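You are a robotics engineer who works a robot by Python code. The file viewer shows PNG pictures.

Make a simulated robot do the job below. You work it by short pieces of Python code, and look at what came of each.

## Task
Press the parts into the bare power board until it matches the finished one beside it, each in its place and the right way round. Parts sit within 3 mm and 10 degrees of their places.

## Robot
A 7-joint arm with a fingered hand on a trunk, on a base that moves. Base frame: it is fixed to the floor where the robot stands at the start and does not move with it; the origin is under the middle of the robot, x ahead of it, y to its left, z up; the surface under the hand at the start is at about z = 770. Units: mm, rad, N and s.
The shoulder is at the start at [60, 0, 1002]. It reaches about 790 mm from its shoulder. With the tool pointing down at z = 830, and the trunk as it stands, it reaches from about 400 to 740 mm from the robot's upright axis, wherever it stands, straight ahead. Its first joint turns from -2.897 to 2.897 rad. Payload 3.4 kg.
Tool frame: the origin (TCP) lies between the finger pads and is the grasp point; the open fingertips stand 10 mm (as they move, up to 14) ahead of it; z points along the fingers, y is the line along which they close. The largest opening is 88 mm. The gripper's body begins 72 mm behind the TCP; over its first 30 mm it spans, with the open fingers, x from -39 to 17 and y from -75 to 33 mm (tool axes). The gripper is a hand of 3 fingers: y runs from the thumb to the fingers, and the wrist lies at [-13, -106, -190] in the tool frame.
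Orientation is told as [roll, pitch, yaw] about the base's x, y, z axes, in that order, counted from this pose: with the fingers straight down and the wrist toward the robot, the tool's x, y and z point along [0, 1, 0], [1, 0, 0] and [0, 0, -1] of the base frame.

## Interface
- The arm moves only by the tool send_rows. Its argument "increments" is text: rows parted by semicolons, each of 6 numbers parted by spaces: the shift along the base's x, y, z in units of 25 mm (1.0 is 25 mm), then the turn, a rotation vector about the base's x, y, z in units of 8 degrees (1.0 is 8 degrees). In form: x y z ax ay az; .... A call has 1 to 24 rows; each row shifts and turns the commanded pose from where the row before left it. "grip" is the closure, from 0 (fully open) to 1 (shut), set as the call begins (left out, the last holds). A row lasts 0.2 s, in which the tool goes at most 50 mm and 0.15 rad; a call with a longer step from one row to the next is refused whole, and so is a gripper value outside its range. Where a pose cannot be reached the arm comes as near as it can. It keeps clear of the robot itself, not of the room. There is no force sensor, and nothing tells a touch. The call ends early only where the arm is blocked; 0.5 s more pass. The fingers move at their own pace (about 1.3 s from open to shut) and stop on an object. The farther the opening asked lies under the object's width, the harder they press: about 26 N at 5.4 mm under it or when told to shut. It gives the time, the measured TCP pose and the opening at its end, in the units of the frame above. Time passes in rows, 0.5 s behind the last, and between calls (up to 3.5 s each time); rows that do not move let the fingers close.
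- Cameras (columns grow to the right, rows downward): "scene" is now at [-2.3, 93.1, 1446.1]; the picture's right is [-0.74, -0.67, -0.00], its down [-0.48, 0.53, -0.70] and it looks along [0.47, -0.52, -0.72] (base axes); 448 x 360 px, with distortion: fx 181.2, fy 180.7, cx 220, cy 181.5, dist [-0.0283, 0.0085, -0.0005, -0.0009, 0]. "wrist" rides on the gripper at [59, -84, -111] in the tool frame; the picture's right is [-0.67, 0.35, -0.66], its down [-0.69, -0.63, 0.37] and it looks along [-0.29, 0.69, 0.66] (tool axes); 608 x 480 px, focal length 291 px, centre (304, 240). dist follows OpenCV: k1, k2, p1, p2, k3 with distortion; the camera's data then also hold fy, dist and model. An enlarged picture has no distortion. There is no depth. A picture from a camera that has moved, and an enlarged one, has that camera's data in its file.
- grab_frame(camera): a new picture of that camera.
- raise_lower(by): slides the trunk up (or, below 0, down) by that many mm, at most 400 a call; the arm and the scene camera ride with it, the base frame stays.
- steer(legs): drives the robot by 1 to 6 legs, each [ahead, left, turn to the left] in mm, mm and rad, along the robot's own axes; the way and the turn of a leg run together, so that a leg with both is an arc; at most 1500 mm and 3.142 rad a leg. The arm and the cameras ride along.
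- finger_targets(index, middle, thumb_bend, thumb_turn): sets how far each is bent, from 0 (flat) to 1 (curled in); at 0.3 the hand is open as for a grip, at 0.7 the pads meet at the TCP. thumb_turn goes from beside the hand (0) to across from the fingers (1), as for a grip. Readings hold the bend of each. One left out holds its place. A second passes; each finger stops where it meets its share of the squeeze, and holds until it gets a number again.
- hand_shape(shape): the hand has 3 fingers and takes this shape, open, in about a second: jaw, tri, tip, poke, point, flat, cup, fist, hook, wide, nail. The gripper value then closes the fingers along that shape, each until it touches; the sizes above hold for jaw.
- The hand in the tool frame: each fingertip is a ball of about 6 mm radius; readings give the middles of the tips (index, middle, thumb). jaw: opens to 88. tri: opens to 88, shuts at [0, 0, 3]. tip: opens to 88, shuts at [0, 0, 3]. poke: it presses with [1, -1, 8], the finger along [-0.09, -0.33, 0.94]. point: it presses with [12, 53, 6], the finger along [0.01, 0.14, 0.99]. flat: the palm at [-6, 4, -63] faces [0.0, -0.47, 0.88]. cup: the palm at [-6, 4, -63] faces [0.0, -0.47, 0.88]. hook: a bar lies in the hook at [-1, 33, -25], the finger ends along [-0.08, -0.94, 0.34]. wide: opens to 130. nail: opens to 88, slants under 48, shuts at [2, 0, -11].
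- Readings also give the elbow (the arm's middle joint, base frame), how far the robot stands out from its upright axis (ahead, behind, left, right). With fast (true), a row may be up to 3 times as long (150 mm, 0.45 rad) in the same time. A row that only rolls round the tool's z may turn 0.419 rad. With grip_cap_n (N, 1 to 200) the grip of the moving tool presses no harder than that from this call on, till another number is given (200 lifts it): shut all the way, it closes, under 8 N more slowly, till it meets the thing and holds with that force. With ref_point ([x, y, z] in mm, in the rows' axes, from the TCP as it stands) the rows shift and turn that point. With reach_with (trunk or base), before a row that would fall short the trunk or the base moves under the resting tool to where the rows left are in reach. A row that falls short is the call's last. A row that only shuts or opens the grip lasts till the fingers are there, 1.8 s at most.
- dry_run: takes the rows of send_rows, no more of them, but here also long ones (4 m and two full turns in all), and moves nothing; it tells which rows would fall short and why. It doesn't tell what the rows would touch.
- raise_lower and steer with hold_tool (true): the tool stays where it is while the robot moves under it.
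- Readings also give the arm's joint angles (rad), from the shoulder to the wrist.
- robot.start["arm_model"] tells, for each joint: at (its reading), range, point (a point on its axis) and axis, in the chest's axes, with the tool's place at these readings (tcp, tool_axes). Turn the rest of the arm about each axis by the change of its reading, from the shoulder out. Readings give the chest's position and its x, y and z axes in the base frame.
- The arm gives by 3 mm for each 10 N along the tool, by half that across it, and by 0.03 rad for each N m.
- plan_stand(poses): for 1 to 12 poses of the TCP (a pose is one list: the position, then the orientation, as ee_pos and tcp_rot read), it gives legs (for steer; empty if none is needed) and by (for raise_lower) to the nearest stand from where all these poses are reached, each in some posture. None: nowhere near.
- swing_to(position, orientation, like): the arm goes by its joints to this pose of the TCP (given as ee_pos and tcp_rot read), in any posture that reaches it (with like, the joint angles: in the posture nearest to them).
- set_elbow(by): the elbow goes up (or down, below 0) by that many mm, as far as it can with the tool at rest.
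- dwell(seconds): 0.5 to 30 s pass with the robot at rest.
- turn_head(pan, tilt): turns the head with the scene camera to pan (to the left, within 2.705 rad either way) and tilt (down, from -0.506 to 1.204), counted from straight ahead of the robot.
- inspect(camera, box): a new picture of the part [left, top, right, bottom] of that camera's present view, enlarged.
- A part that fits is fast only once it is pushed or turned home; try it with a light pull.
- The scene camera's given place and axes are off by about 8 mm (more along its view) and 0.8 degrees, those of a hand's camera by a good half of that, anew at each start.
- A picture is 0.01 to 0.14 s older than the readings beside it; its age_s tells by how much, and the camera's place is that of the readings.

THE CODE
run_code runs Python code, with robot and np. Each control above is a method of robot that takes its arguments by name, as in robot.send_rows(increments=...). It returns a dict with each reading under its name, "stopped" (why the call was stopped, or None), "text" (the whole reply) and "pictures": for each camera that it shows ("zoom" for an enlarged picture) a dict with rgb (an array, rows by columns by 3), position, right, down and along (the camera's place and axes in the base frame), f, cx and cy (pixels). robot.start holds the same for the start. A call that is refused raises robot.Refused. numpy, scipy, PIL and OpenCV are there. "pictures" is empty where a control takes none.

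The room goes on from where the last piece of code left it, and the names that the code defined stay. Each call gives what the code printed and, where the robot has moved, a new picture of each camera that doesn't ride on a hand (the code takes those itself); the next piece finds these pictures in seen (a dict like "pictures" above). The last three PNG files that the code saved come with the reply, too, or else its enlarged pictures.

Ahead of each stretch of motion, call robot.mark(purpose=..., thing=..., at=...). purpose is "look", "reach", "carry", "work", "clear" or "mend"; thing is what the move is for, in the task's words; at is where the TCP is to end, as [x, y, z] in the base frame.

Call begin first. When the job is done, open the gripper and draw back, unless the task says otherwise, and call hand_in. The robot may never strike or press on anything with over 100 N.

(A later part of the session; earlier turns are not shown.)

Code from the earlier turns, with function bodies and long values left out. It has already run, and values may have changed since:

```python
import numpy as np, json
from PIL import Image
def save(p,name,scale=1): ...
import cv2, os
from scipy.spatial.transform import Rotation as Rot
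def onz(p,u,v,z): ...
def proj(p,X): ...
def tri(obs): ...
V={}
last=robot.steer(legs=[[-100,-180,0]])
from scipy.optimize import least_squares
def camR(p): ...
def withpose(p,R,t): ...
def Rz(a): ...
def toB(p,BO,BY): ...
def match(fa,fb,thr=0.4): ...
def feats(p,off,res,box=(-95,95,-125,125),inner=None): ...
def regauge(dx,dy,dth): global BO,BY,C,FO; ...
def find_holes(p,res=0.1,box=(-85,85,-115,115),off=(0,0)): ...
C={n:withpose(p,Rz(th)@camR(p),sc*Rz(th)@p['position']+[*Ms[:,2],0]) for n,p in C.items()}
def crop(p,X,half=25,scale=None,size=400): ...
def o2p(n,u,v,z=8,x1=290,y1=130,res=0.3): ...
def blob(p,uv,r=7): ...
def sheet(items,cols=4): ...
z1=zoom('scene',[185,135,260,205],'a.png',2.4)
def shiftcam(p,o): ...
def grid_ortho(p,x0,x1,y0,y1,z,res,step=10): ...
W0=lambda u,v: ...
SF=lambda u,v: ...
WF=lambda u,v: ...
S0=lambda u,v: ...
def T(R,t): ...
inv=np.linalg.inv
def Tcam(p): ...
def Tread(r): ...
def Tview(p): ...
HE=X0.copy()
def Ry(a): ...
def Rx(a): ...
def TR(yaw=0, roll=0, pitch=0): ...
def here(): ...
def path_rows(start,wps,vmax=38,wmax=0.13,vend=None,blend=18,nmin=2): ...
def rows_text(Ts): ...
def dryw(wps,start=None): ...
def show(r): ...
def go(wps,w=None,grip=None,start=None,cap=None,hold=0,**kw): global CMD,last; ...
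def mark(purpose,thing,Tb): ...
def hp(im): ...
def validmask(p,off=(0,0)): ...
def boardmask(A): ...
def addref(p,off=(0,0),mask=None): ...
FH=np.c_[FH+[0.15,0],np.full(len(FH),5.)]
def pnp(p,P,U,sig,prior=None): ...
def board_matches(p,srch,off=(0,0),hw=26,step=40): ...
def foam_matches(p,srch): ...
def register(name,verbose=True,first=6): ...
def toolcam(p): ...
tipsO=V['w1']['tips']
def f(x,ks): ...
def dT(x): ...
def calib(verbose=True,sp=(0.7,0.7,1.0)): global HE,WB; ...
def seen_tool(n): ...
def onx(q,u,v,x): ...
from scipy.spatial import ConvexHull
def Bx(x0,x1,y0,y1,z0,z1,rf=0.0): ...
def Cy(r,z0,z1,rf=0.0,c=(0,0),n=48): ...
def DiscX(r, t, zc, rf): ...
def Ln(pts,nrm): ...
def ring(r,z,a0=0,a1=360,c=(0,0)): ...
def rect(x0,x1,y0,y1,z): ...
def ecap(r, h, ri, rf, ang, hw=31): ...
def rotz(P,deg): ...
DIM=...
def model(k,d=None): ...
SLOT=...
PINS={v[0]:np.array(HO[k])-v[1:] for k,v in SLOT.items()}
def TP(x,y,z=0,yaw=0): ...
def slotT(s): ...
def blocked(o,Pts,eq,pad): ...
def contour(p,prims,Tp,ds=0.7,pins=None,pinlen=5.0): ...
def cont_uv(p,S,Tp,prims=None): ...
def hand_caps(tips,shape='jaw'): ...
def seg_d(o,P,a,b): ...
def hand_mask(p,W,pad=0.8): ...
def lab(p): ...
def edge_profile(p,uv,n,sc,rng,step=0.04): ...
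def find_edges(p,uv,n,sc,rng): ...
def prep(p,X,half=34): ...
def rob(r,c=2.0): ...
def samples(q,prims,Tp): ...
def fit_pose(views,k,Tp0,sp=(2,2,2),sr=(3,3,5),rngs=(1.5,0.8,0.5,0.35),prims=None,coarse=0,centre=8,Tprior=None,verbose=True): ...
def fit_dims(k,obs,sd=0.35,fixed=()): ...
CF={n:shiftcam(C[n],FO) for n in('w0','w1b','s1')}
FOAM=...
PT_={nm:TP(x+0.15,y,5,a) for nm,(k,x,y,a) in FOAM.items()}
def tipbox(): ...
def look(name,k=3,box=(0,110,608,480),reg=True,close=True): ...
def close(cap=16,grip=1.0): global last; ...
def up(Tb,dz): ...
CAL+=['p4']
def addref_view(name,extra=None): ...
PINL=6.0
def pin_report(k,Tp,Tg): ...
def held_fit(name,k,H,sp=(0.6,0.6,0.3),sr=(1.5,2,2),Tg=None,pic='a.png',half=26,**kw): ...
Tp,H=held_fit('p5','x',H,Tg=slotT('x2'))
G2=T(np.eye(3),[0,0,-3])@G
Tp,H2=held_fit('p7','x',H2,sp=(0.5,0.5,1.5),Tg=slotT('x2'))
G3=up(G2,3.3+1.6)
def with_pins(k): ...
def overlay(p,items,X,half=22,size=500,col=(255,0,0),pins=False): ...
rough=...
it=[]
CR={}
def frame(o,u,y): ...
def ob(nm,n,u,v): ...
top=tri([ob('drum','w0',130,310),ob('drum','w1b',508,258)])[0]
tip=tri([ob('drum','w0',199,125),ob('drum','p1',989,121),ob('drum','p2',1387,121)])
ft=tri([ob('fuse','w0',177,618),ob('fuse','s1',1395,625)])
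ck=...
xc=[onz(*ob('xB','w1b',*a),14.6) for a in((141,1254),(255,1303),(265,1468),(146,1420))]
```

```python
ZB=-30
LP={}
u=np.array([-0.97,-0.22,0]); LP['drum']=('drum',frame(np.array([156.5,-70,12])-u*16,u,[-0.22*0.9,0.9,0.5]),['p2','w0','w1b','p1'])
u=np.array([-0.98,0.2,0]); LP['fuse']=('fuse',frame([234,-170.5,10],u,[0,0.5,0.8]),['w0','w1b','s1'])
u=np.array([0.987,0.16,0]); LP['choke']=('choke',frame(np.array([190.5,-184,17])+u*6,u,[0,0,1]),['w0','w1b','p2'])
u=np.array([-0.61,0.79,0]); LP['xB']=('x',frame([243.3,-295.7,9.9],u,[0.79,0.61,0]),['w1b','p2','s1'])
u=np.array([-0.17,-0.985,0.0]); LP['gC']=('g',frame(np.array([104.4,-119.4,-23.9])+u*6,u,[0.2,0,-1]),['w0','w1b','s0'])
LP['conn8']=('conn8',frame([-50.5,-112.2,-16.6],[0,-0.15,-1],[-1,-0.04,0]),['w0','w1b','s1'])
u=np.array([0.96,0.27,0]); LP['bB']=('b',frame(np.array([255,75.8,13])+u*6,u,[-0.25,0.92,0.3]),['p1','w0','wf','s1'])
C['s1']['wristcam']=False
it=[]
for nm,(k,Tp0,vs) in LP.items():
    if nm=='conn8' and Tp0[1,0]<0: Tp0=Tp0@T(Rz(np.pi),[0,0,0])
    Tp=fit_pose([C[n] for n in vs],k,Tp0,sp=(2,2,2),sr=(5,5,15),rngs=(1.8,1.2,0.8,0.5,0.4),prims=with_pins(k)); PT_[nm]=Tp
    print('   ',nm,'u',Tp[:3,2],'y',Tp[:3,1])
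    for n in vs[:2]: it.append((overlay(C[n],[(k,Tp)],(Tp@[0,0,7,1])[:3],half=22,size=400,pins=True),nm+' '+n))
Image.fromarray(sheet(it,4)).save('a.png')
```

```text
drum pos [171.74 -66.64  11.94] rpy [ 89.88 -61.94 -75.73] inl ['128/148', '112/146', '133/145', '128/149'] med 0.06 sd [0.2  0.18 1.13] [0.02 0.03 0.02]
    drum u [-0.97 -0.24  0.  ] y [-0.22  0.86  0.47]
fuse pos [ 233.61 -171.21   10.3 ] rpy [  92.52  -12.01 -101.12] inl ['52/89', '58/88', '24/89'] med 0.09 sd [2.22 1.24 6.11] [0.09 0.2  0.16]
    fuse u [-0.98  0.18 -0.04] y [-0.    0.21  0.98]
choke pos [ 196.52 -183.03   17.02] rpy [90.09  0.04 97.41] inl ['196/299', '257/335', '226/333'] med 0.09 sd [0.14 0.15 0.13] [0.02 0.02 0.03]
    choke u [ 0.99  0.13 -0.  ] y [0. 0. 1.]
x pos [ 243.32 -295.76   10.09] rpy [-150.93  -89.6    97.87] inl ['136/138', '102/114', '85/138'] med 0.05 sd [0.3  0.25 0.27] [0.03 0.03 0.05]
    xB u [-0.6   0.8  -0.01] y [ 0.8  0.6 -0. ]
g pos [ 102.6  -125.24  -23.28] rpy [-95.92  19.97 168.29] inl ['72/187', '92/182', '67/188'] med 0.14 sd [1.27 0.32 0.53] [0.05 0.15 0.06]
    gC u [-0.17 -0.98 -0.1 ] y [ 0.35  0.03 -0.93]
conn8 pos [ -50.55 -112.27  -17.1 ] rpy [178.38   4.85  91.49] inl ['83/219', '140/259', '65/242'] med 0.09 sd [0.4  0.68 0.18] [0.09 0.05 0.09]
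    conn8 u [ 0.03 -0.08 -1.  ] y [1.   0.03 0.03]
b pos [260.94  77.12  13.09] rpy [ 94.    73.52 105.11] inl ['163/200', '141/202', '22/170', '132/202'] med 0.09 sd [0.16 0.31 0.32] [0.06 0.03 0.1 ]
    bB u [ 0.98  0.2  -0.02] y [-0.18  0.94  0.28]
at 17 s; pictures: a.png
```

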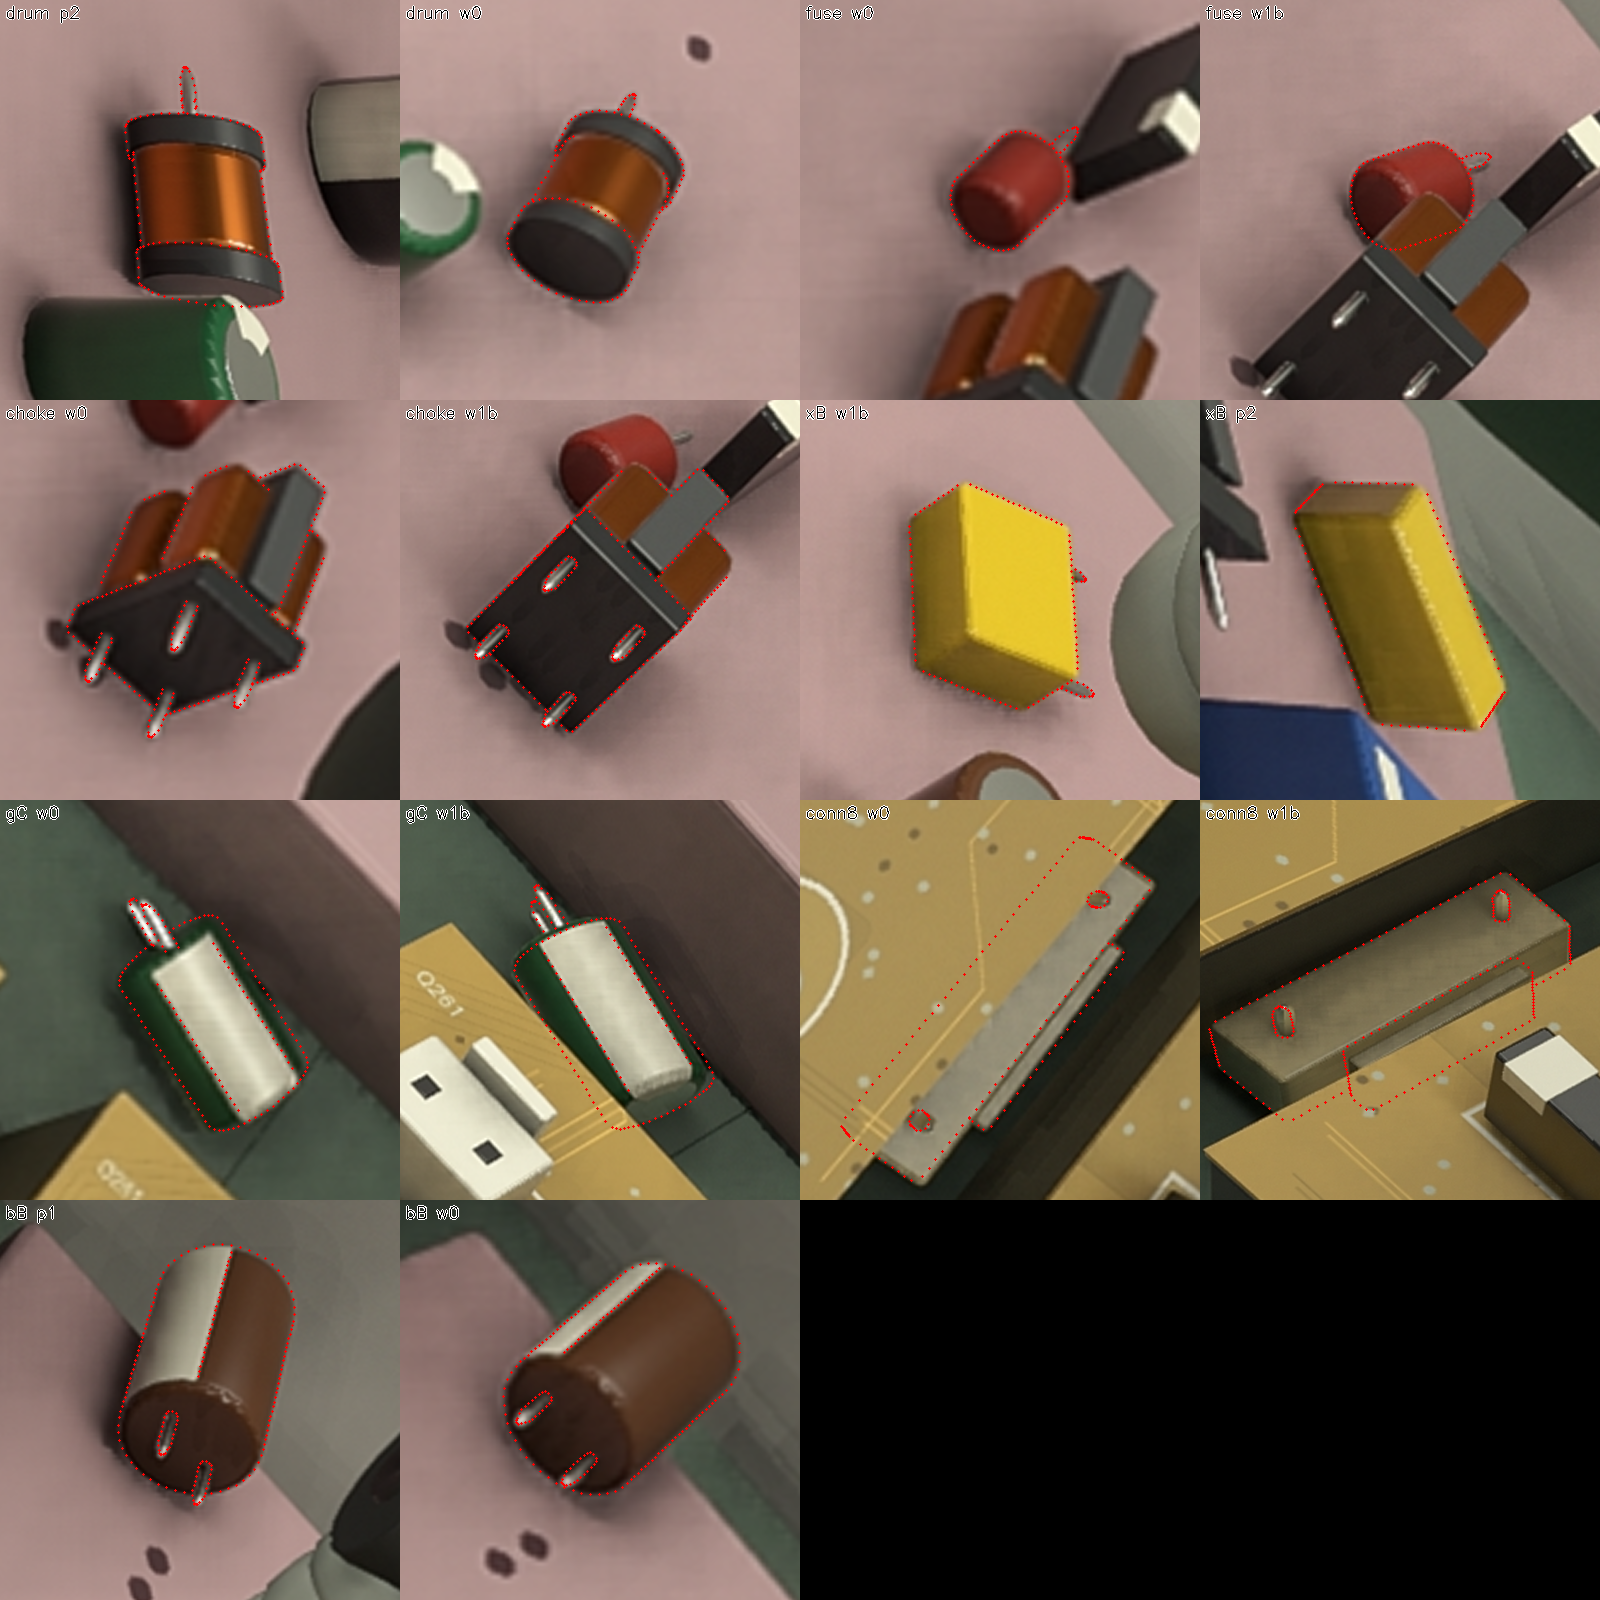

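```python
Tt1=seen_tool('w1b')
zz=withpose(z1,Tt1[:3,:3].T@camR(C['s1']),(inv(Tt1)@np.r_[C['s1']['position'],1])[:3])
AXF=np.array([0,0.6,0.8]); PF=np.array([-12.7,-63.8,-134.])
CAMC=HE[:3,3]-HE[:3,2]*12
BODY=[(PF+AXF*25,PF+AXF*55,27),(PF+AXF*-5,PF+AXF*-25,47),(PF-AXF*70,PF-AXF*70,58),(CAMC,CAMC,27),(np.array([-2,15,-72.]),np.array([-4,-20,-92.]),21)]
sc=2.4; im=cv2.resize(zz['rgb'],None,fx=sc,fy=sc,interpolation=cv2.INTER_CUBIC)
for a,b,r in BODY+hand_caps(tipsO):
    for X in (a,b):
        d=(X-zz['position'])@zz['along']; uv=proj(zz,X)*sc
        cv2.circle(im,tuple(int(v) for v in uv),int(r*zz['f']*sc/d),(255,0,0),1)
for t,rr in((10,42),(0,45)):
    e1=np.array([1,0,0]);e2=np.cross(AXF,e1); P=np.array([PF+AXF*t+rr*(np.cos(a)*e1+np.sin(a)*e2) for a in np.linspace(0,6.3,60)])
    for u,v in proj(zz,P)*sc: cv2.circle(im,(int(u),int(v)),1,(0,255,0),-1)
Image.fromarray(im[:800,:700]).resize((1050,1200)).save('a.png')
```

```text
at 17 s; pictures: a.png
```

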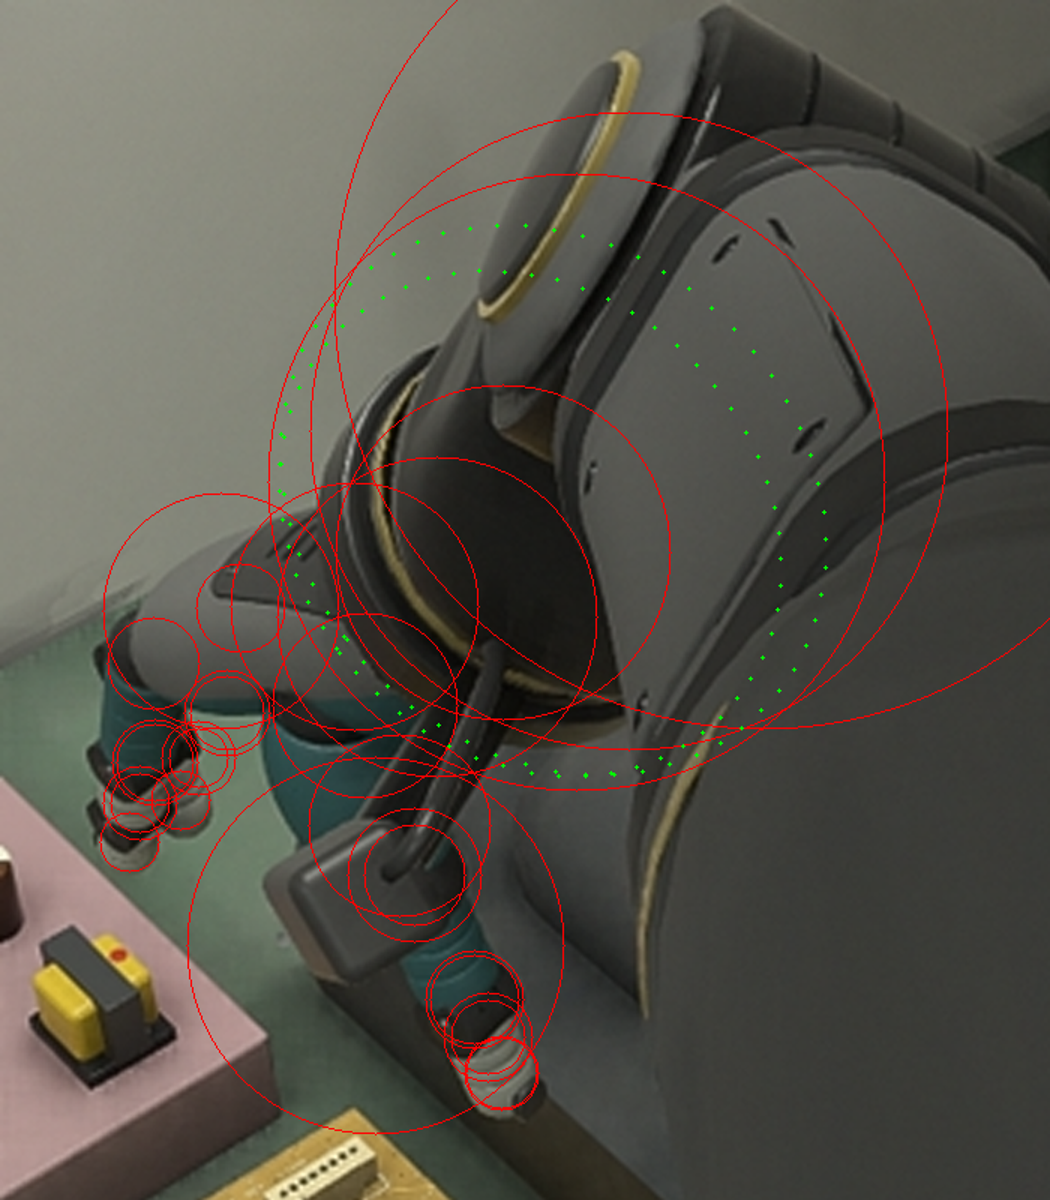

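```python
from scipy.spatial import cKDTree
CAMC=np.array([57,-85,-108.])-HE[:3,2]*7
BODY=[('adapter',PF+AXF*25,PF+AXF*55,27),('flange',PF,PF-AXF*25,39),('wrist',PF-AXF*70,PF-AXF*70,55),('cam',CAMC,CAMC,20),('strut',CAMC,PF+[30,0,0],8),('palm',np.array([-2,15,-72.]),np.array([-4,-20,-92.]),22)]
def tips_for(w,shape='jaw'):
    a=w/2
    if shape=='jaw': return [[5,a+5.6,3],[-9,a+5.8,3.3],[0,-a-6.5,2.4]]
    return [[0,a+5.8,3],None,[0,-a-6.5,2.6]]
MIDC=[(np.array([-12,23,-62.]),np.array([-12,28,-31.]),8.3),(np.array([-12,28,-31.]),np.array([-11,8,-22.]),7.3),(np.array([-11,8,-22.]),np.array([-10,-2,-35.]),6.5)]
def hand_spheres(w,shape='jaw'):
    t=tips_for(w,shape); nm=['itip','idist','imid','iprox','mtip','mdist','mmid','mprox','ttip','tdist','tIP','tprox','tMCP','thenar']
    L=[(n,*c) for n,c in zip(nm,hand_caps([t[0],t[1] or t[0],t[2]]))]
    if shape!='jaw': L=[l for l in L if l[0][0]!='m']+[('mcurl',*c) for c in MIDC]
    P=[];R=[];N=[]
    for n,a,b,r in L+BODY:
        for s in np.linspace(0,1,1+int(np.linalg.norm(b-a)/max(2.5,r/3))): P.append(a+s*(b-a));R.append(r);N.append(n)
    return np.array(P),np.array(R),N
_SURF={}
def surf(k):
    if k not in _SURF:
        out=[]
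        for pr in with_pins(k):
            if 'v' not in pr: continue
            h=ConvexHull(pr['v'])
            for sx,eq in zip(h.simplices,h.equations):
                a,b,c=pr['v'][sx]; n=max(1,int(max(np.linalg.norm(b-a),np.linalg.norm(c-a),np.linalg.norm(c-b))/1.0))
                out+= [a+(b-a)*i/n+(c-a)*j/n+eq[:3]*pr['rf'] for i in range(n+1) for j in range(n+1-i)]
        P=np.array(out); _,ix=np.unique(np.round(P/0.8),axis=0,return_index=True); _SURF[k]=(P[ix],cKDTree(P[ix]))
    return _SURF[k]
BOXES=dict(board=(-77.5,77.5,-107.5,107.5,-30,0),fin=(-77.5,77.5,-339.5,-124.5,-30,0),foam=(110,279.5,-335,103,-30,5),bench=(-104,314,-1200,900,-70,-30),wall=(312,500,-2000,2000,-800,2000),
  meters=(173,314,130,380,-30,141),tube=(-66,152,-640,-372,-30,45),tube2=(-30,110,-570,-410,-30,125),neck=(10,60,-520,-470,-30,246),leads=(-95,135,143,600,-30,-19))
KIND={nm:v[0] for nm,v in FOAM.items()}; KIND.update({nm:v[0] for nm,v in LP.items()})
PLACED={'x2':'xA'}; PT_['xA']=slotT('x2')
def world(extra=(),gone=()):
    W={nm:(KIND[nm],PT_[nm]) for nm in PT_ if nm not in gone}
    W.update({'F_'+s:(SLOT[s][0],TP(SLOT[s][1],SLOT[s][2]-232)) for s in SLOT})
    W.update({'S_'+s:(SLOT[s][0],slotT(s)) for s in extra}); return W
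def clear(Tt,w,shape='jaw',W=None,skip=(),top=3,held=None):
    P,R,N=hand_spheres(w,shape); W=world() if W is None else W
    if held is not None:
        hp_=surf(held[0])[0][::6]; P=np.vstack([P,hp_@held[1][:3,:3].T+held[1][:3,3]]); R=np.r_[R,np.zeros(len(hp_))]; N=N+['held']*len(hp_)
    P=P@Tt[:3,:3].T+Tt[:3,3]; out=[]
    for nm,b in BOXES.items():
        if nm in skip: continue
        b=np.array(b,float).reshape(3,2); q=np.maximum(b[:,0]-P,P-b[:,1]); d=np.linalg.norm(np.maximum(q,0),axis=1)+np.minimum(q.max(1),0)-R; i=d.argmin(); out.append((round(d[i],1),nm,N[i]))
    for nm,(k,Tp) in W.items():
        if nm in skip: continue
        near=np.linalg.norm(P-Tp[:3,3],axis=1)-R<70
        if not near.any(): continue
        d=surf(k)[1].query((P[near]-Tp[:3,3])@Tp[:3,:3])[0]-R[near]; i=d.argmin(); out.append((round(d[i],1),nm,np.array(N)[near][i]))
    out.sort(); return [(float(a),b,str(c)) for a,b,c in out[:top]]
def path_clear(start,wps,w,shape='jaw',skip=(),held=None,**kw):
    Ts=path_rows(start,wps,**kw); best={}
    for a,b in zip(Ts[:-1],Ts[1:]):
        for s in (0.33,0.67,1):
            Tm=T(Rot.from_rotvec(s*Rot.from_matrix(b[:3,:3]@a[:3,:3].T).as_rotvec()).as_matrix()@a[:3,:3],a[:3,3]+s*(b[:3,3]-a[:3,3]))
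            for d,nm,l in clear(Tm,w,shape,skip=skip,held=held,top=4):
                if nm not in best or d<best[nm][0]: best[nm]=(d,nm,l)
    return sorted(best.values())[:4]
def opento(w):
    global last
    last=robot.send_rows(increments='0 0 0 0 0 0',grip=float(np.clip(1-w/88,0,1))); show(last)
S_=seen_tool('p8')
print(clear(S_,18))
mark('clear','yellow box capacitor',up(S_,30))
opento(19)
S_=up(S_,0.8)
Gn=T(TR(0),[140.3,8,16.8])
print(path_clear(S_,[up(S_,32),up(Gn,32)],19))
mark('reach','black disc (thermistor) on the foam',Gn)
go([up(S_,34),up(Gn,34),up(Gn,27)],start=S_,blend=16)
last=robot.hand_shape(shape='tip'); show(last); print(last['text'])
look('p9')
save(C['p9z'],'a.png'); save(C['p9'],'b.png',0.7)
```

```text
[(1.9, 'xA', 'tdist'), (2.4, 'board', 'tdist'), (32.4, 'bench', 'tdist')]
t 18.1 stopped None | B [-13.57  47.3   12.53] rpy [-1.88 -2.08  3.62] w 19.0 tips [[5.2, 14.6, 3.3], [-9.0, 16.5, 3.9], [-1.1, -15.9, 2.0]] q [-0.417, 0.377, 0.037, 2.304, -1.963, 0.374, 2.37] trunk 1003.9
[(2.4, 'xA', 'tdist'), (7.0, 'board', 'tdist'), (18.8, 'ntc', 'mtip'), (33.7, 'foam', 'mtip')]
t 20.2 stopped None | B [139.28   9.43  41.87] rpy [0.02 0.16 0.13] w 19.2 tips [[5.2, 14.6, 3.3], [-9.8, 14.6, 3.5], [-0.8, -16.2, 3.5]] q [-0.026, 0.628, 0.178, 1.719, -1.011, 0.3, 1.159] trunk 1000.7
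t 21.1 stopped None | B [139.46   9.65  42.07] rpy [ 0.02 -0.13  0.19] w 85.8 tips [[0.9, 47.4, 2.3], [-8.7, -5.0, -36.7], [1.0, -49.8, 2.8]] q [-0.03, 0.627, 0.175, 1.721, -1.014, 0.298, 1.164] trunk 1000.7
clock: 21.1
ee_pos: [486.6, -101.7, 812.1]
tcp_rot: [0.0, -0.002, -0.11]
gripper_width: 85.8
shape: tip
bend: [0.31, 0.91, 0.31, 0.98]
fingertips: [[0.9, 47.4, 2.3], [-8.7, -5.0, -36.7], [1.0, -49.8, 2.8]]
joint angles: [-0.03, 0.627, 0.175, 1.721, -1.014, 0.298, 1.164]
elbow: [141.8, -165.1, 1194.4]
trunk travel left (down, up): [-475.0, 115.0]
robot x, y, heading: [-101.7, -179.5, 0.004]
stands out: [643.0, 265.0, 270.0, 270.0]
chest position: [-99.2, -179.1, 1000.7]
chest axes: [[1.0, 0.0039, 0.0001], [-0.0039, 1.0, -0.0006], [-0.0001, 0.0006, 1.0]]
head pan, tilt: [-0.84, 0.801]
p9 n 53 0 12 err med 0.28 foam e [0.23 0.22 0.44 0.3  0.31 0.26 0.35 0.29 0.2  0.14 0.63 0.45] sd [0.07 0.05 0.06] 
  tool [140.37   8.38  43.2 ] [ 0.03 -0.07  0.21] minus reading [ 0.91 -1.27  1.14] [0.01 0.06 0.02]
at 21 s; pictures: scene, a.png, b.png
```

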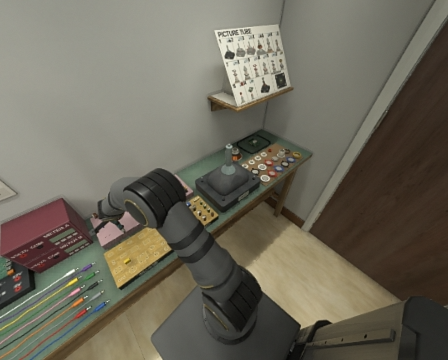

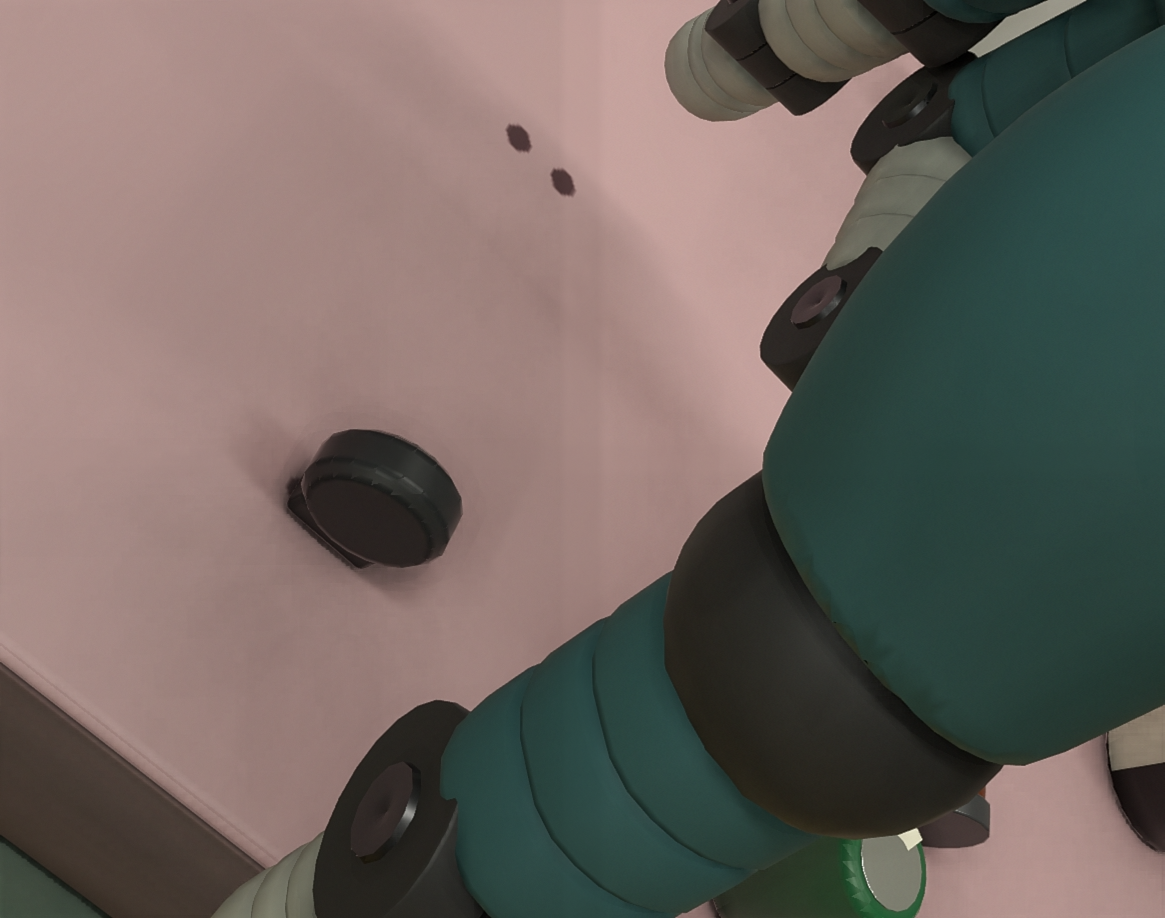

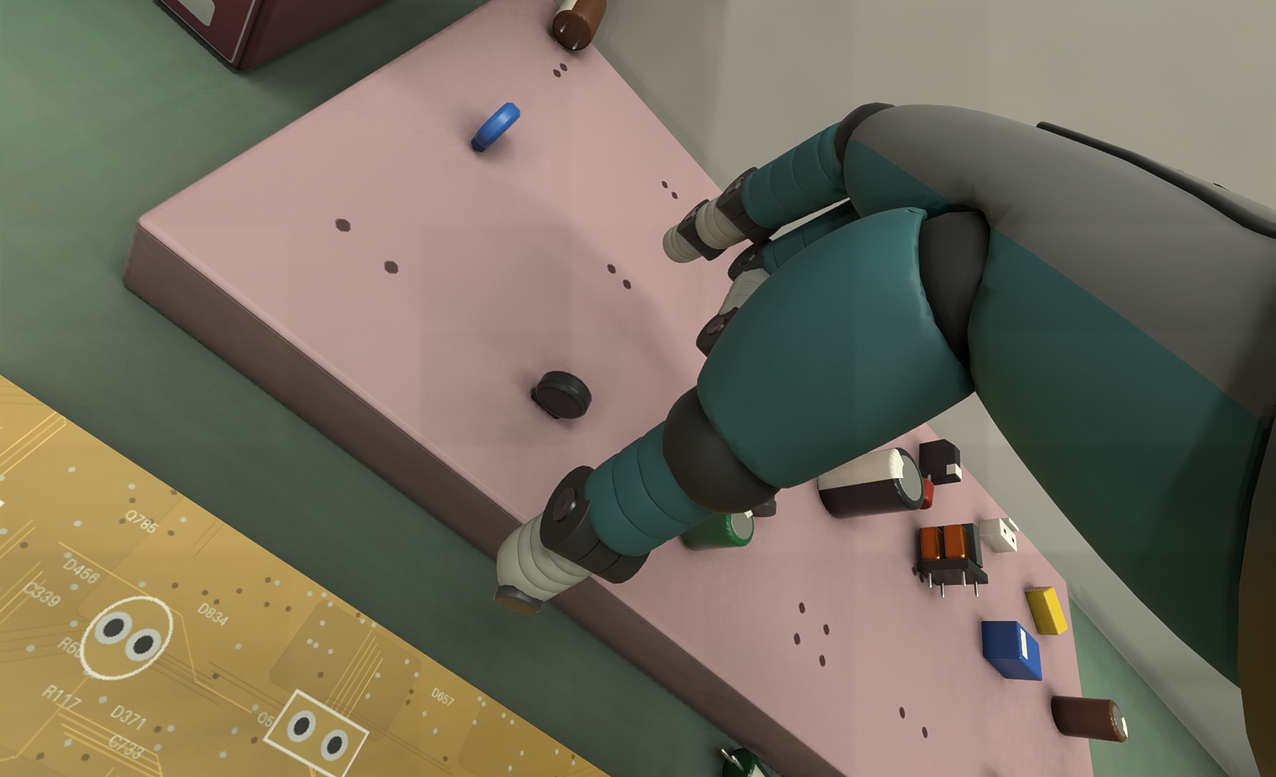

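```python
CAL+=['p9']; calib(False)
def free_foam(nm):
    global FH
    k,x,y,a=FOAM[nm]; P=PINS[k]@Rz(np.radians(a))[:2,:2].T+[x+0.15,y]; FH=np.vstack([FH,np.c_[P,np.full(len(P),5.)]])
free_foam('xA')
NV=[9]
def lk(**kw):
    NV[0]+=1; n='p%d'%NV[0]; look(n,**kw); 
    # keep memory small
    for m in list(V):
        if m[0]=='p' and m.rstrip('z')[1:].isdigit() and 9<int(m.rstrip('z')[1:])<NV[0]-14:
            for D_ in (V,C):
                if m in D_: D_[m].pop('rgb',None); D_[m].pop('lab',None)
    return n
def cur(): return 'p%d'%NV[0]
def grab(nm,G,thing,w=None,cap=16,via=(),fitkw={},mark_=True):
    global H
    if mark_: mark('reach',thing,G)
    go(list(via)+[G],start=seen_tool(cur()),w=w,vmax=14,blend=8)
    close(cap); n=lk(); k=KIND[nm]
    kw=dict(sp=(0.6,0.6,0.2),sr=(2,2,4)); kw.update(fitkw)
    Tp=fit_pose([C[n+'z']],k,PT_[nm],**kw); H=inv(seen_tool(n))@Tp
    print('  part in tool',H[:3,3],'u',H[:3,2],'y',H[:3,1])
    save(overlay(C[n+'z'],[(k,Tp)],(Tp@[0,0,8,1])[:3],half=24,size=700),'b.png'); return Tp
def carry(nm,Tg,thing,via=(),lift=34,over=42,hover=9.5,w=None,shape='tip',run=True,**kw):
    global H,Tp
    k=KIND[nm]; S_=seen_tool(cur()); G=Tg@inv(H); wps=[up(S_,lift)]+list(via)+[up(G,over),up(G,hover)]
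    w=w if w is not None else last['gripper_width']+3
    pc=path_clear(up(S_,9),wps,w,shape,skip=(nm,),held=(k,H),blend=18,vmax=36); print('clear',pc); dr=dryw(wps,start=S_); print(dr)
    if not run or pc[0][0]<1.5 or 'every row' not in dr: print('NOT RUN'); return
    mark('carry',thing,G); go(wps,start=S_,blend=18,vmax=36); n=lk()
    if nm in FOAM: free_foam(nm)
    Tp,H2=held_fit(n,k,H,Tg=Tg,**kw); return H2
grab('ntc',T(TR(0),[140.4,7.7,17.2]),'black disc (thermistor) on the foam',w=22)
H2=carry('ntc',slotT('ntc'),'black disc (thermistor)')
```

```text
t 22.6 stopped None | B [140.76   6.46  17.31] rpy [ 0.02 -0.14  0.14] w 26.0 tips [[2.0, 14.4, 2.8], [-7.4, -2.8, -39.6], [-0.3, -17.0, 0.9]] q [-0.11, 0.684, 0.073, 1.717, -1.084, 0.23, 1.271] trunk 1000.7
t 24.3 stopped None | B [141.13   6.71  17.31] rpy [ 0.02 -0.14  0.14] w 2.1 tips [[1.9, 6.0, 3.0], [-6.0, -2.0, -42.8], [-0.2, -7.0, 1.8]] q [-0.11, 0.684, 0.072, 1.716, -1.084, 0.23, 1.272] trunk 1000.7
p10 n 42 0 14 err med 0.36 foam e [0.28 0.25 0.45 0.11 0.33 0.26 0.39 0.33 0.2  0.17 0.68 0.49 0.65 0.51] sd [0.05 0.04 0.05] 
  tool [141.02   7.26  17.49] [ 0.03 -0.11  0.16] minus reading [-0.11  0.56  0.19] [0.02 0.03 0.02]
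ntc pos [140.13   7.91   5.03] rpy [0.39 0.75 5.35] inl ['28/39'] med 0.06 sd [1.43 1.31 2.28] [0.21 0.14 0.19]
  part in tool [ 0.64 -0.91 12.46] u [-0.01  0.02 -1.  ] y [ 1.   -0.09 -0.01]
clear [(3.5, 'board', 'held'), (6.4, 'foam', 'held'), (33.5, 'bench', 'held'), (45.5, 'gA', 'mcurl')]
every row is in reach
t 26.5 stopped None | B [56.9  11.18 21.38] rpy [-0.44 -0.54 -5.18] w 2.6 tips [[1.9, 6.0, 3.0], [-7.1, -1.6, -48.6], [0.3, -6.3, 1.5]] q [-0.41, 0.475, -0.141, 2.073, -1.508, 0.243, 1.939] trunk 1000.2
p11 n 388 33 8 err med 0.12 foam e [0.06 0.05 0.32 0.35 0.39 0.35 0.37 0.37] sd [0.03 0.01 0.02] 
  tool [58.07 11.18 22.21] [-0.5  -0.52 -5.09] minus reading [1.18 0.   0.84] [-0.06  0.02  0.09]
ntc pos [57.35 11.85  9.81] rpy [-0.51  2.1   2.16] inl ['29/38'] med 0.06 sd [0.97 1.15 1.6 ] [0.24 0.16 0.26]
  in-hand change [0.03 0.07 0.07] [-0.38  1.7   2.09]
  pin tips minus holes [[-1.01, -0.22, 3.78], [-0.73, -0.21, 3.85]]
at 26 s; pictures: scene, b.png, a.png
```

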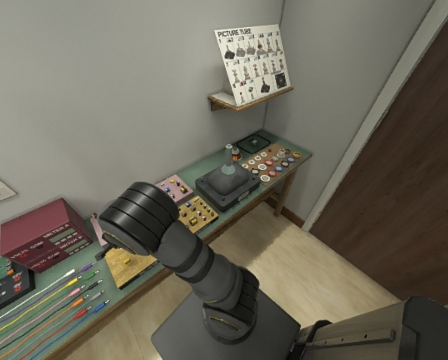

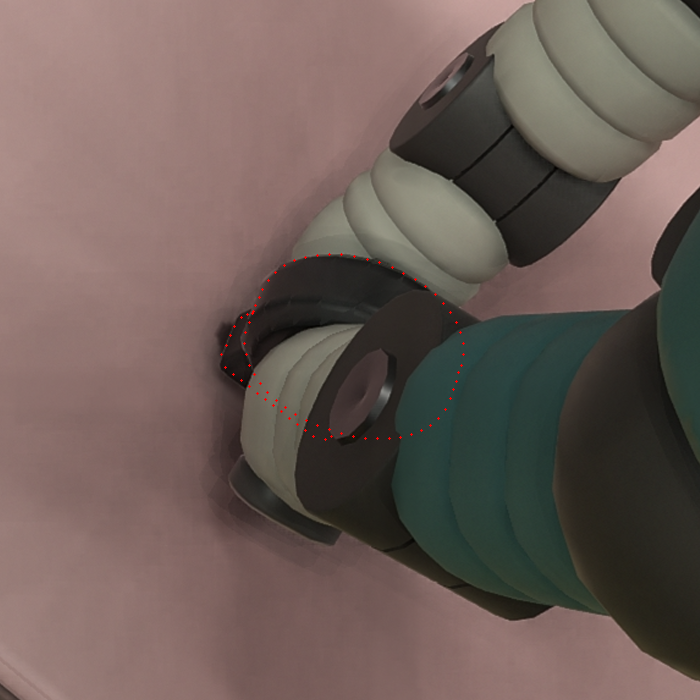

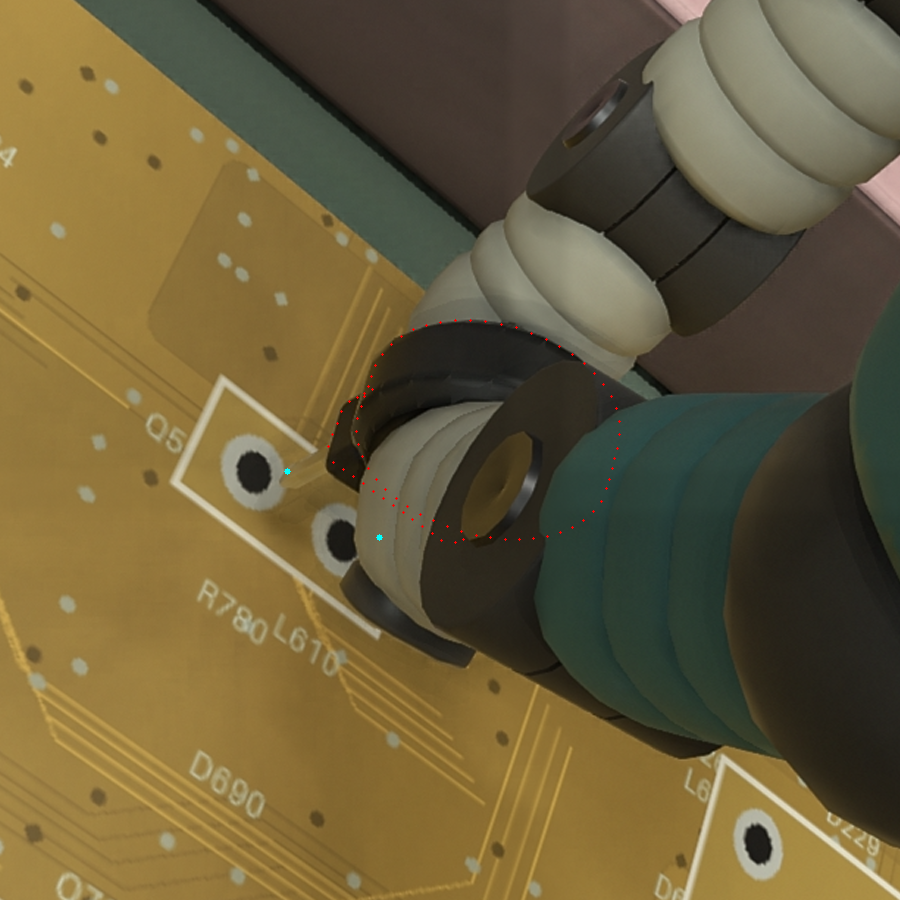

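```python
def pinview(n,k,Tp,half=9,size=900,X=None,pic='a.png',gain=True):
    X=(Tp@[*PINS[k].mean(0),-2.5,1])[:3] if X is None else X
    q=crop(C[n+'z'],X,half,size=size); im=q['rgb'].astype(np.float32)
    if gain:
        lo,hi=np.percentile(im,1),np.percentile(im,99.5); im=((im-lo)/(hi-lo)).clip(0,1)**0.8*255
    im=im.astype(np.uint8).copy()
    uv,_=cont_uv(q,contour(q,with_pins(k),Tp,ds=0.8),Tp)
    for u,v in uv: cv2.circle(im,(int(u),int(v)),1,(255,0,0),-1)
    Image.fromarray(im).save(pic); return q
q=pinview('p11','ntc',Tp,X=(Tp@[0,4,0,1])[:3])
```

```text
at 26 s; pictures: a.png
```

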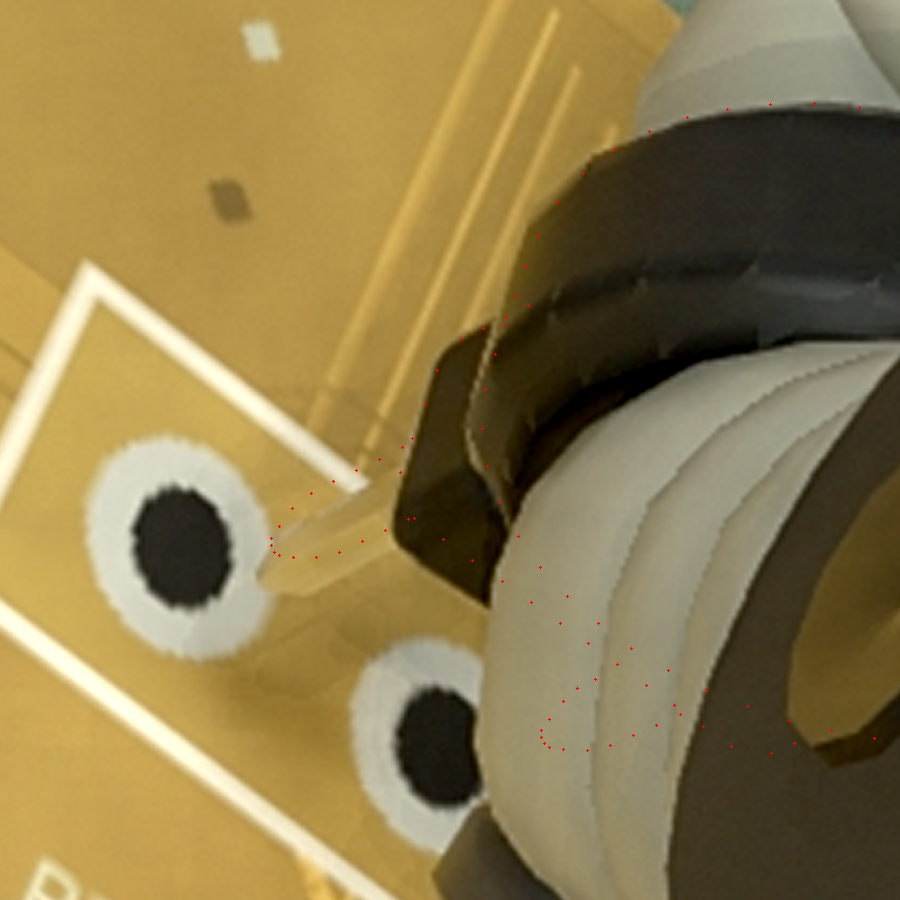

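```python
_model0=model
def model(k,d=None):
    d=DIM[k] if d is None else d
    if k in('ntc','mov'):
        a=np.arange(48)*2*np.pi/48
        v=np.array([[x,r*np.cos(s),d[2]+r*np.sin(s)] for x,r in((-d[1]/2,d[0]-d[6]),(-d[1]/2+d[7],d[0]),(d[1]/2-d[7],d[0]),(d[1]/2,d[0]-d[6])) for s in a])
        P=[dict(v=v,rf=0.0),Bx(-d[3],d[3],-d[4],d[4],0,d[5],0.3)]
        return P if k=='ntc' else rotz(P,90)
    return _model0(k,d)
DIM['ntc']=[7.45,5.9,8.5,2.2,5.2,3.5,1.0,1.0]; DIM['mov']=[7.95,5.4,9.0,2.0,5.2,3.5,1.0,1.0]
Tn=TP(140.1,8,5); Tm=TP(195.15,70,5)
DIM['ntc']=fit_dims('ntc',[(C['p9z'],Tn),(C['p1'],Tn),(C['p2'],Tn),(C['w1b'],Tn),(CF['w1b'],slotT('ntc'))],sd=0.5)
DIM['mov']=fit_dims('mov',[(C['p9'],Tm),(C['p4'],Tm),(C['w0'],Tm),(CF['w0'],slotT('mov')),(CF['w1b'],slotT('mov'))],sd=0.5)
it=[(overlay(C['p9z'],[('ntc',Tn)],[140,8,13],half=13,size=600),''),(overlay(C['p9'],[('mov',Tm)],[195,70,13],half=13,size=600),'')]
Image.fromarray(sheet(it,2)).save('b.png')
def fit_pose(views,k,Tp0,sp=(2,2,2),sr=(3,3,5),rngs=(1.5,0.8,0.5,0.35),prims=None,centre=8,Tprior=None,verbose=True,pts=()):
    prims=prims or model(k); Cn=T(np.eye(3),[0,0,centre]); Tp=Tp0.copy(); Tprior=Tp0 if Tprior is None else Tprior
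    qs=[prep(p,(Tp0@[0,0,centre,1])[:3]) for p in views]
    sig=np.r_[np.radians(sr),sp]
    for rng in ((None,) if pts else ())+tuple(rngs):
        D=[]
        for q in (qs if rng else []):
            S=samples(q,prims,Tp); uv,sc=cont_uv(q,S,Tp); e,ok,w=find_edges(q,uv,S[:,7:9],sc,rng); w=w*np.sqrt(np.clip(S[:,10]/sc/0.7,0.1,1))*min(1,(np.mean(sc)/5))**0.7; D.append((q,S[ok],e[ok],w[ok],len(S)))
        def mk(x): return Tp@Cn@dT(x)@inv(Cn)
        def f(x,raw=False):
            Tx=mk(x); r=[]
            for q,S,e,w,_ in D:
                uv,sc=cont_uv(q,S,Tx); d=((uv-e)*S[:,7:9]).sum(1)/sc
                r.append(d if raw else w*rob(d/max(0.08,rng*0.15))*0.35)
            if raw: return r
            for q,P,uv,sg in pts:
                W=(Tx@[*P,1])[:3]; r.append((proj(q,W)-uv)/(q['f']/((W-q['position'])@q['along']))/sg)
            E=inv(Tprior@Cn)@Tx@Cn
            return np.r_[np.concatenate(r),np.r_[Rot.from_matrix(E[:3,:3]).as_rotvec(),E[:3,3]]/sig]
        s=least_squares(f,np.zeros(6),x_scale=[.01]*3+[.1]*3,max_nfev=25); r=f(s.x,True); Tp=mk(s.x)
    sd=np.sqrt(np.diag(inv(s.jac.T@s.jac)))
    if verbose: print(k,'pos',Tp[:3,3],'rpy',Rot.from_matrix(Tp[:3,:3]).as_euler('xyz',degrees=True),'inl',['%d/%d'%((np.abs(x)<0.2).sum(),d[4]) for x,d in zip(r,D)],'med %.2f'%(np.median(np.abs(np.concatenate(r))) if r else 0),'sd',np.degrees(sd[:3]),sd[3:])
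    return Tp
T10=fit_pose([C['p10z']],'ntc',Tn,sp=(0.6,0.6,0.2),sr=(2,2,4)); H=inv(seen_tool('p10'))@T10
Tp,H2=held_fit('p11','ntc',H,Tg=slotT('ntc'),pic=None)
Tp,H2=held_fit('p11','ntc',H,Tg=slotT('ntc'),pic=None,pts=[(q,[0,3.75,-6],np.array([260,580.]),0.08)])
pinview('p11','ntc',Tp,X=(Tp@[0,2,3,1])[:3],half=12);
```

```text
ntc [7.38 5.65 8.42 2.31 5.07 3.5  1.01 1.08] was [7.45 5.9  8.5  2.2  5.2  3.5  1.   1.  ]
mov [7.87 5.37 8.99 2.2  4.94 3.56 1.2  1.15] was [7.95 5.4  9.   2.   5.2  3.5  1.   1.  ]
ntc pos [140.05   7.87   5.03] rpy [0.23 1.05 3.27] inl ['36/44'] med 0.05 sd [1.38 1.32 2.51] [0.22 0.14 0.19]
ntc pos [57.09 11.76  9.82] rpy [-1.    3.26 -0.32] inl ['31/43'] med 0.06 sd [1.07 1.38 1.68] [0.26 0.16 0.26]
  in-hand change [-0.15  0.01  0.08] [-0.74  2.57  1.71]
  pin tips minus holes [[-1.23, -0.34, 3.77], [-1.27, -0.34, 3.9]]
ntc pos [56.59 11.92  9.83] rpy [-0.5   5.56 -0.59] inl ['34/44'] med 0.08 sd [0.56 0.57 1.67] [0.25 0.16 0.25]
  in-hand change [-0.66  0.15  0.08] [-0.25  4.89  1.44]
  pin tips minus holes [[-1.96, -0.12, 3.82], [-2.03, -0.12, 3.89]]
at 26 s; pictures: b.png, a.png
```

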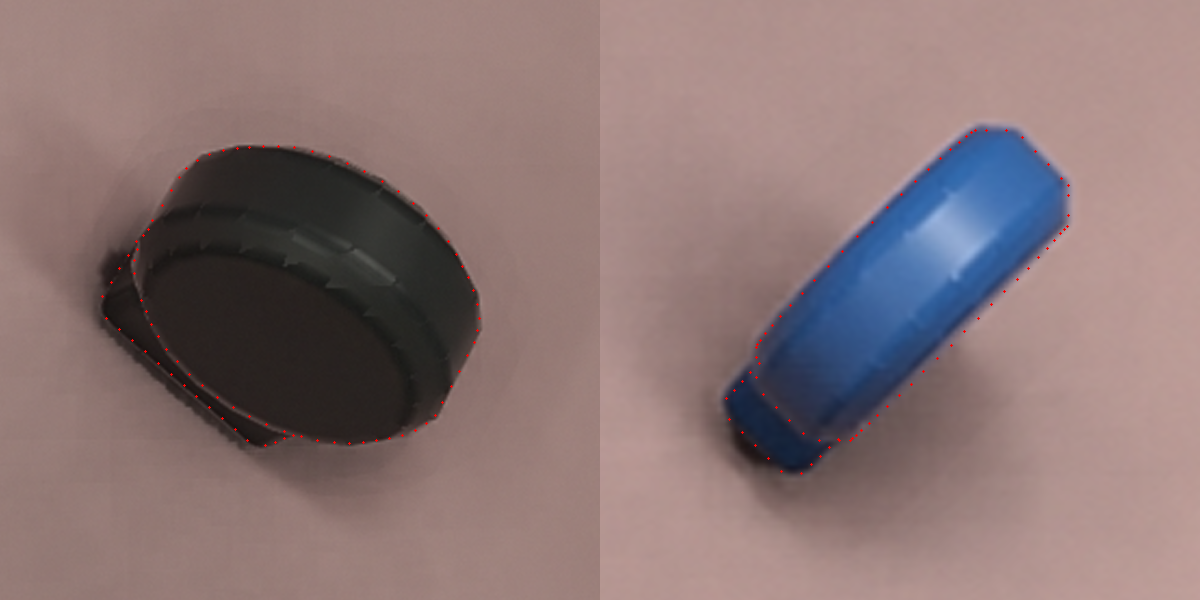

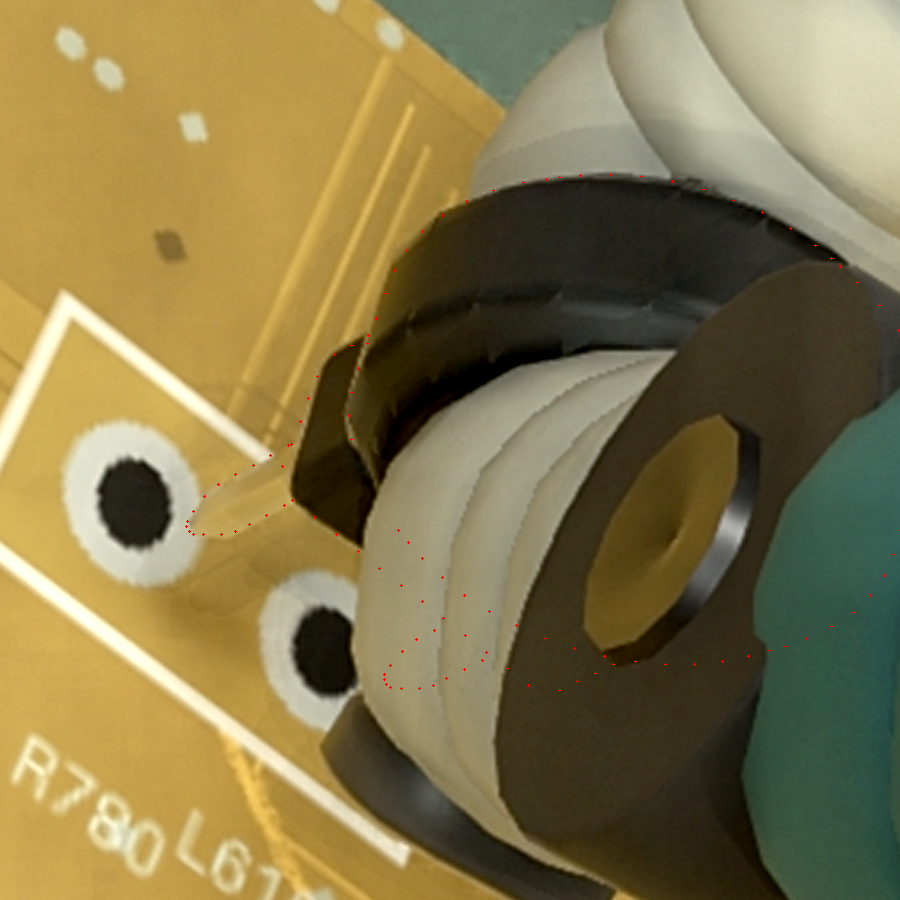

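```python
Tp,H=held_fit('p11','ntc',H2,Tg=slotT('ntc'),pic=None,sr=(3,4,3),pts=[(q,[0,3.75,-6],np.array([260,580.]),0.08)])
def align(nm,Tg,h=7.0,pins=True,**kw):
    global Tp,H,PV
    k=KIND[nm]; go([up(Tg,h)@inv(H)],start=seen_tool(cur()),nmin=3); n=lk()
    a=dict(sp=(0.3,0.3,0.2),sr=(0.6,0.6,0.6),rngs=(0.6,0.4,0.3)); a.update(kw)
    Tp,H2=held_fit(n,k,H,Tg=Tg,pic=None,**a)
    PV=pinview(n,k,Tp,X=(Tp@[0,0,3,1])[:3],half=16); return H2
H2=align('ntc',slotT('ntc'))
```

```text
ntc pos [56.64 11.93  9.86] rpy [0.01 5.98 0.78] inl ['38/43'] med 0.07 sd [0.62 0.61 2.08] [0.27 0.17 0.26]
  in-hand change [0.04 0.   0.04] [0.37 0.41 1.37]
  pin tips minus holes [[-2.04, -0.08, 3.89], [-1.94, -0.08, 3.89]]
t 27.6 stopped None | B [57.94  9.99 18.88] rpy [ 0.53 -6.61 -6.39] w 2.1 tips [[2.2, 4.8, 3.1], [-7.1, -1.6, -48.6], [-0.2, -7.6, 2.6]] q [-0.422, 0.478, -0.124, 2.143, -2.012, 0.346, 2.489] trunk 1000.2
p12 n 373 28 10 err med 0.12 foam e [0.06 0.02 0.3  0.32 0.39 0.31 0.34 0.33 0.4  0.55] sd [0.02 0.01 0.02] 
  tool [58.23 11.2  19.52] [ 0.52 -6.59 -6.34] minus reading [0.29 1.21 0.65] [-0.01  0.02  0.05]
ntc pos [58.11 12.44  6.96] rpy [ 0.34 -0.32 -0.38] inl ['38/47'] med 0.08 sd [0.55 0.55 0.59] [0.17 0.11 0.17]
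  in-hand change [-0.03  0.39 -0.13] [-0.06 -0.15 -0.  ]
  pin tips minus holes [[0.17, 0.48, 0.98], [0.12, 0.48, 0.94]]
at 28 s; pictures: scene, a.png
```

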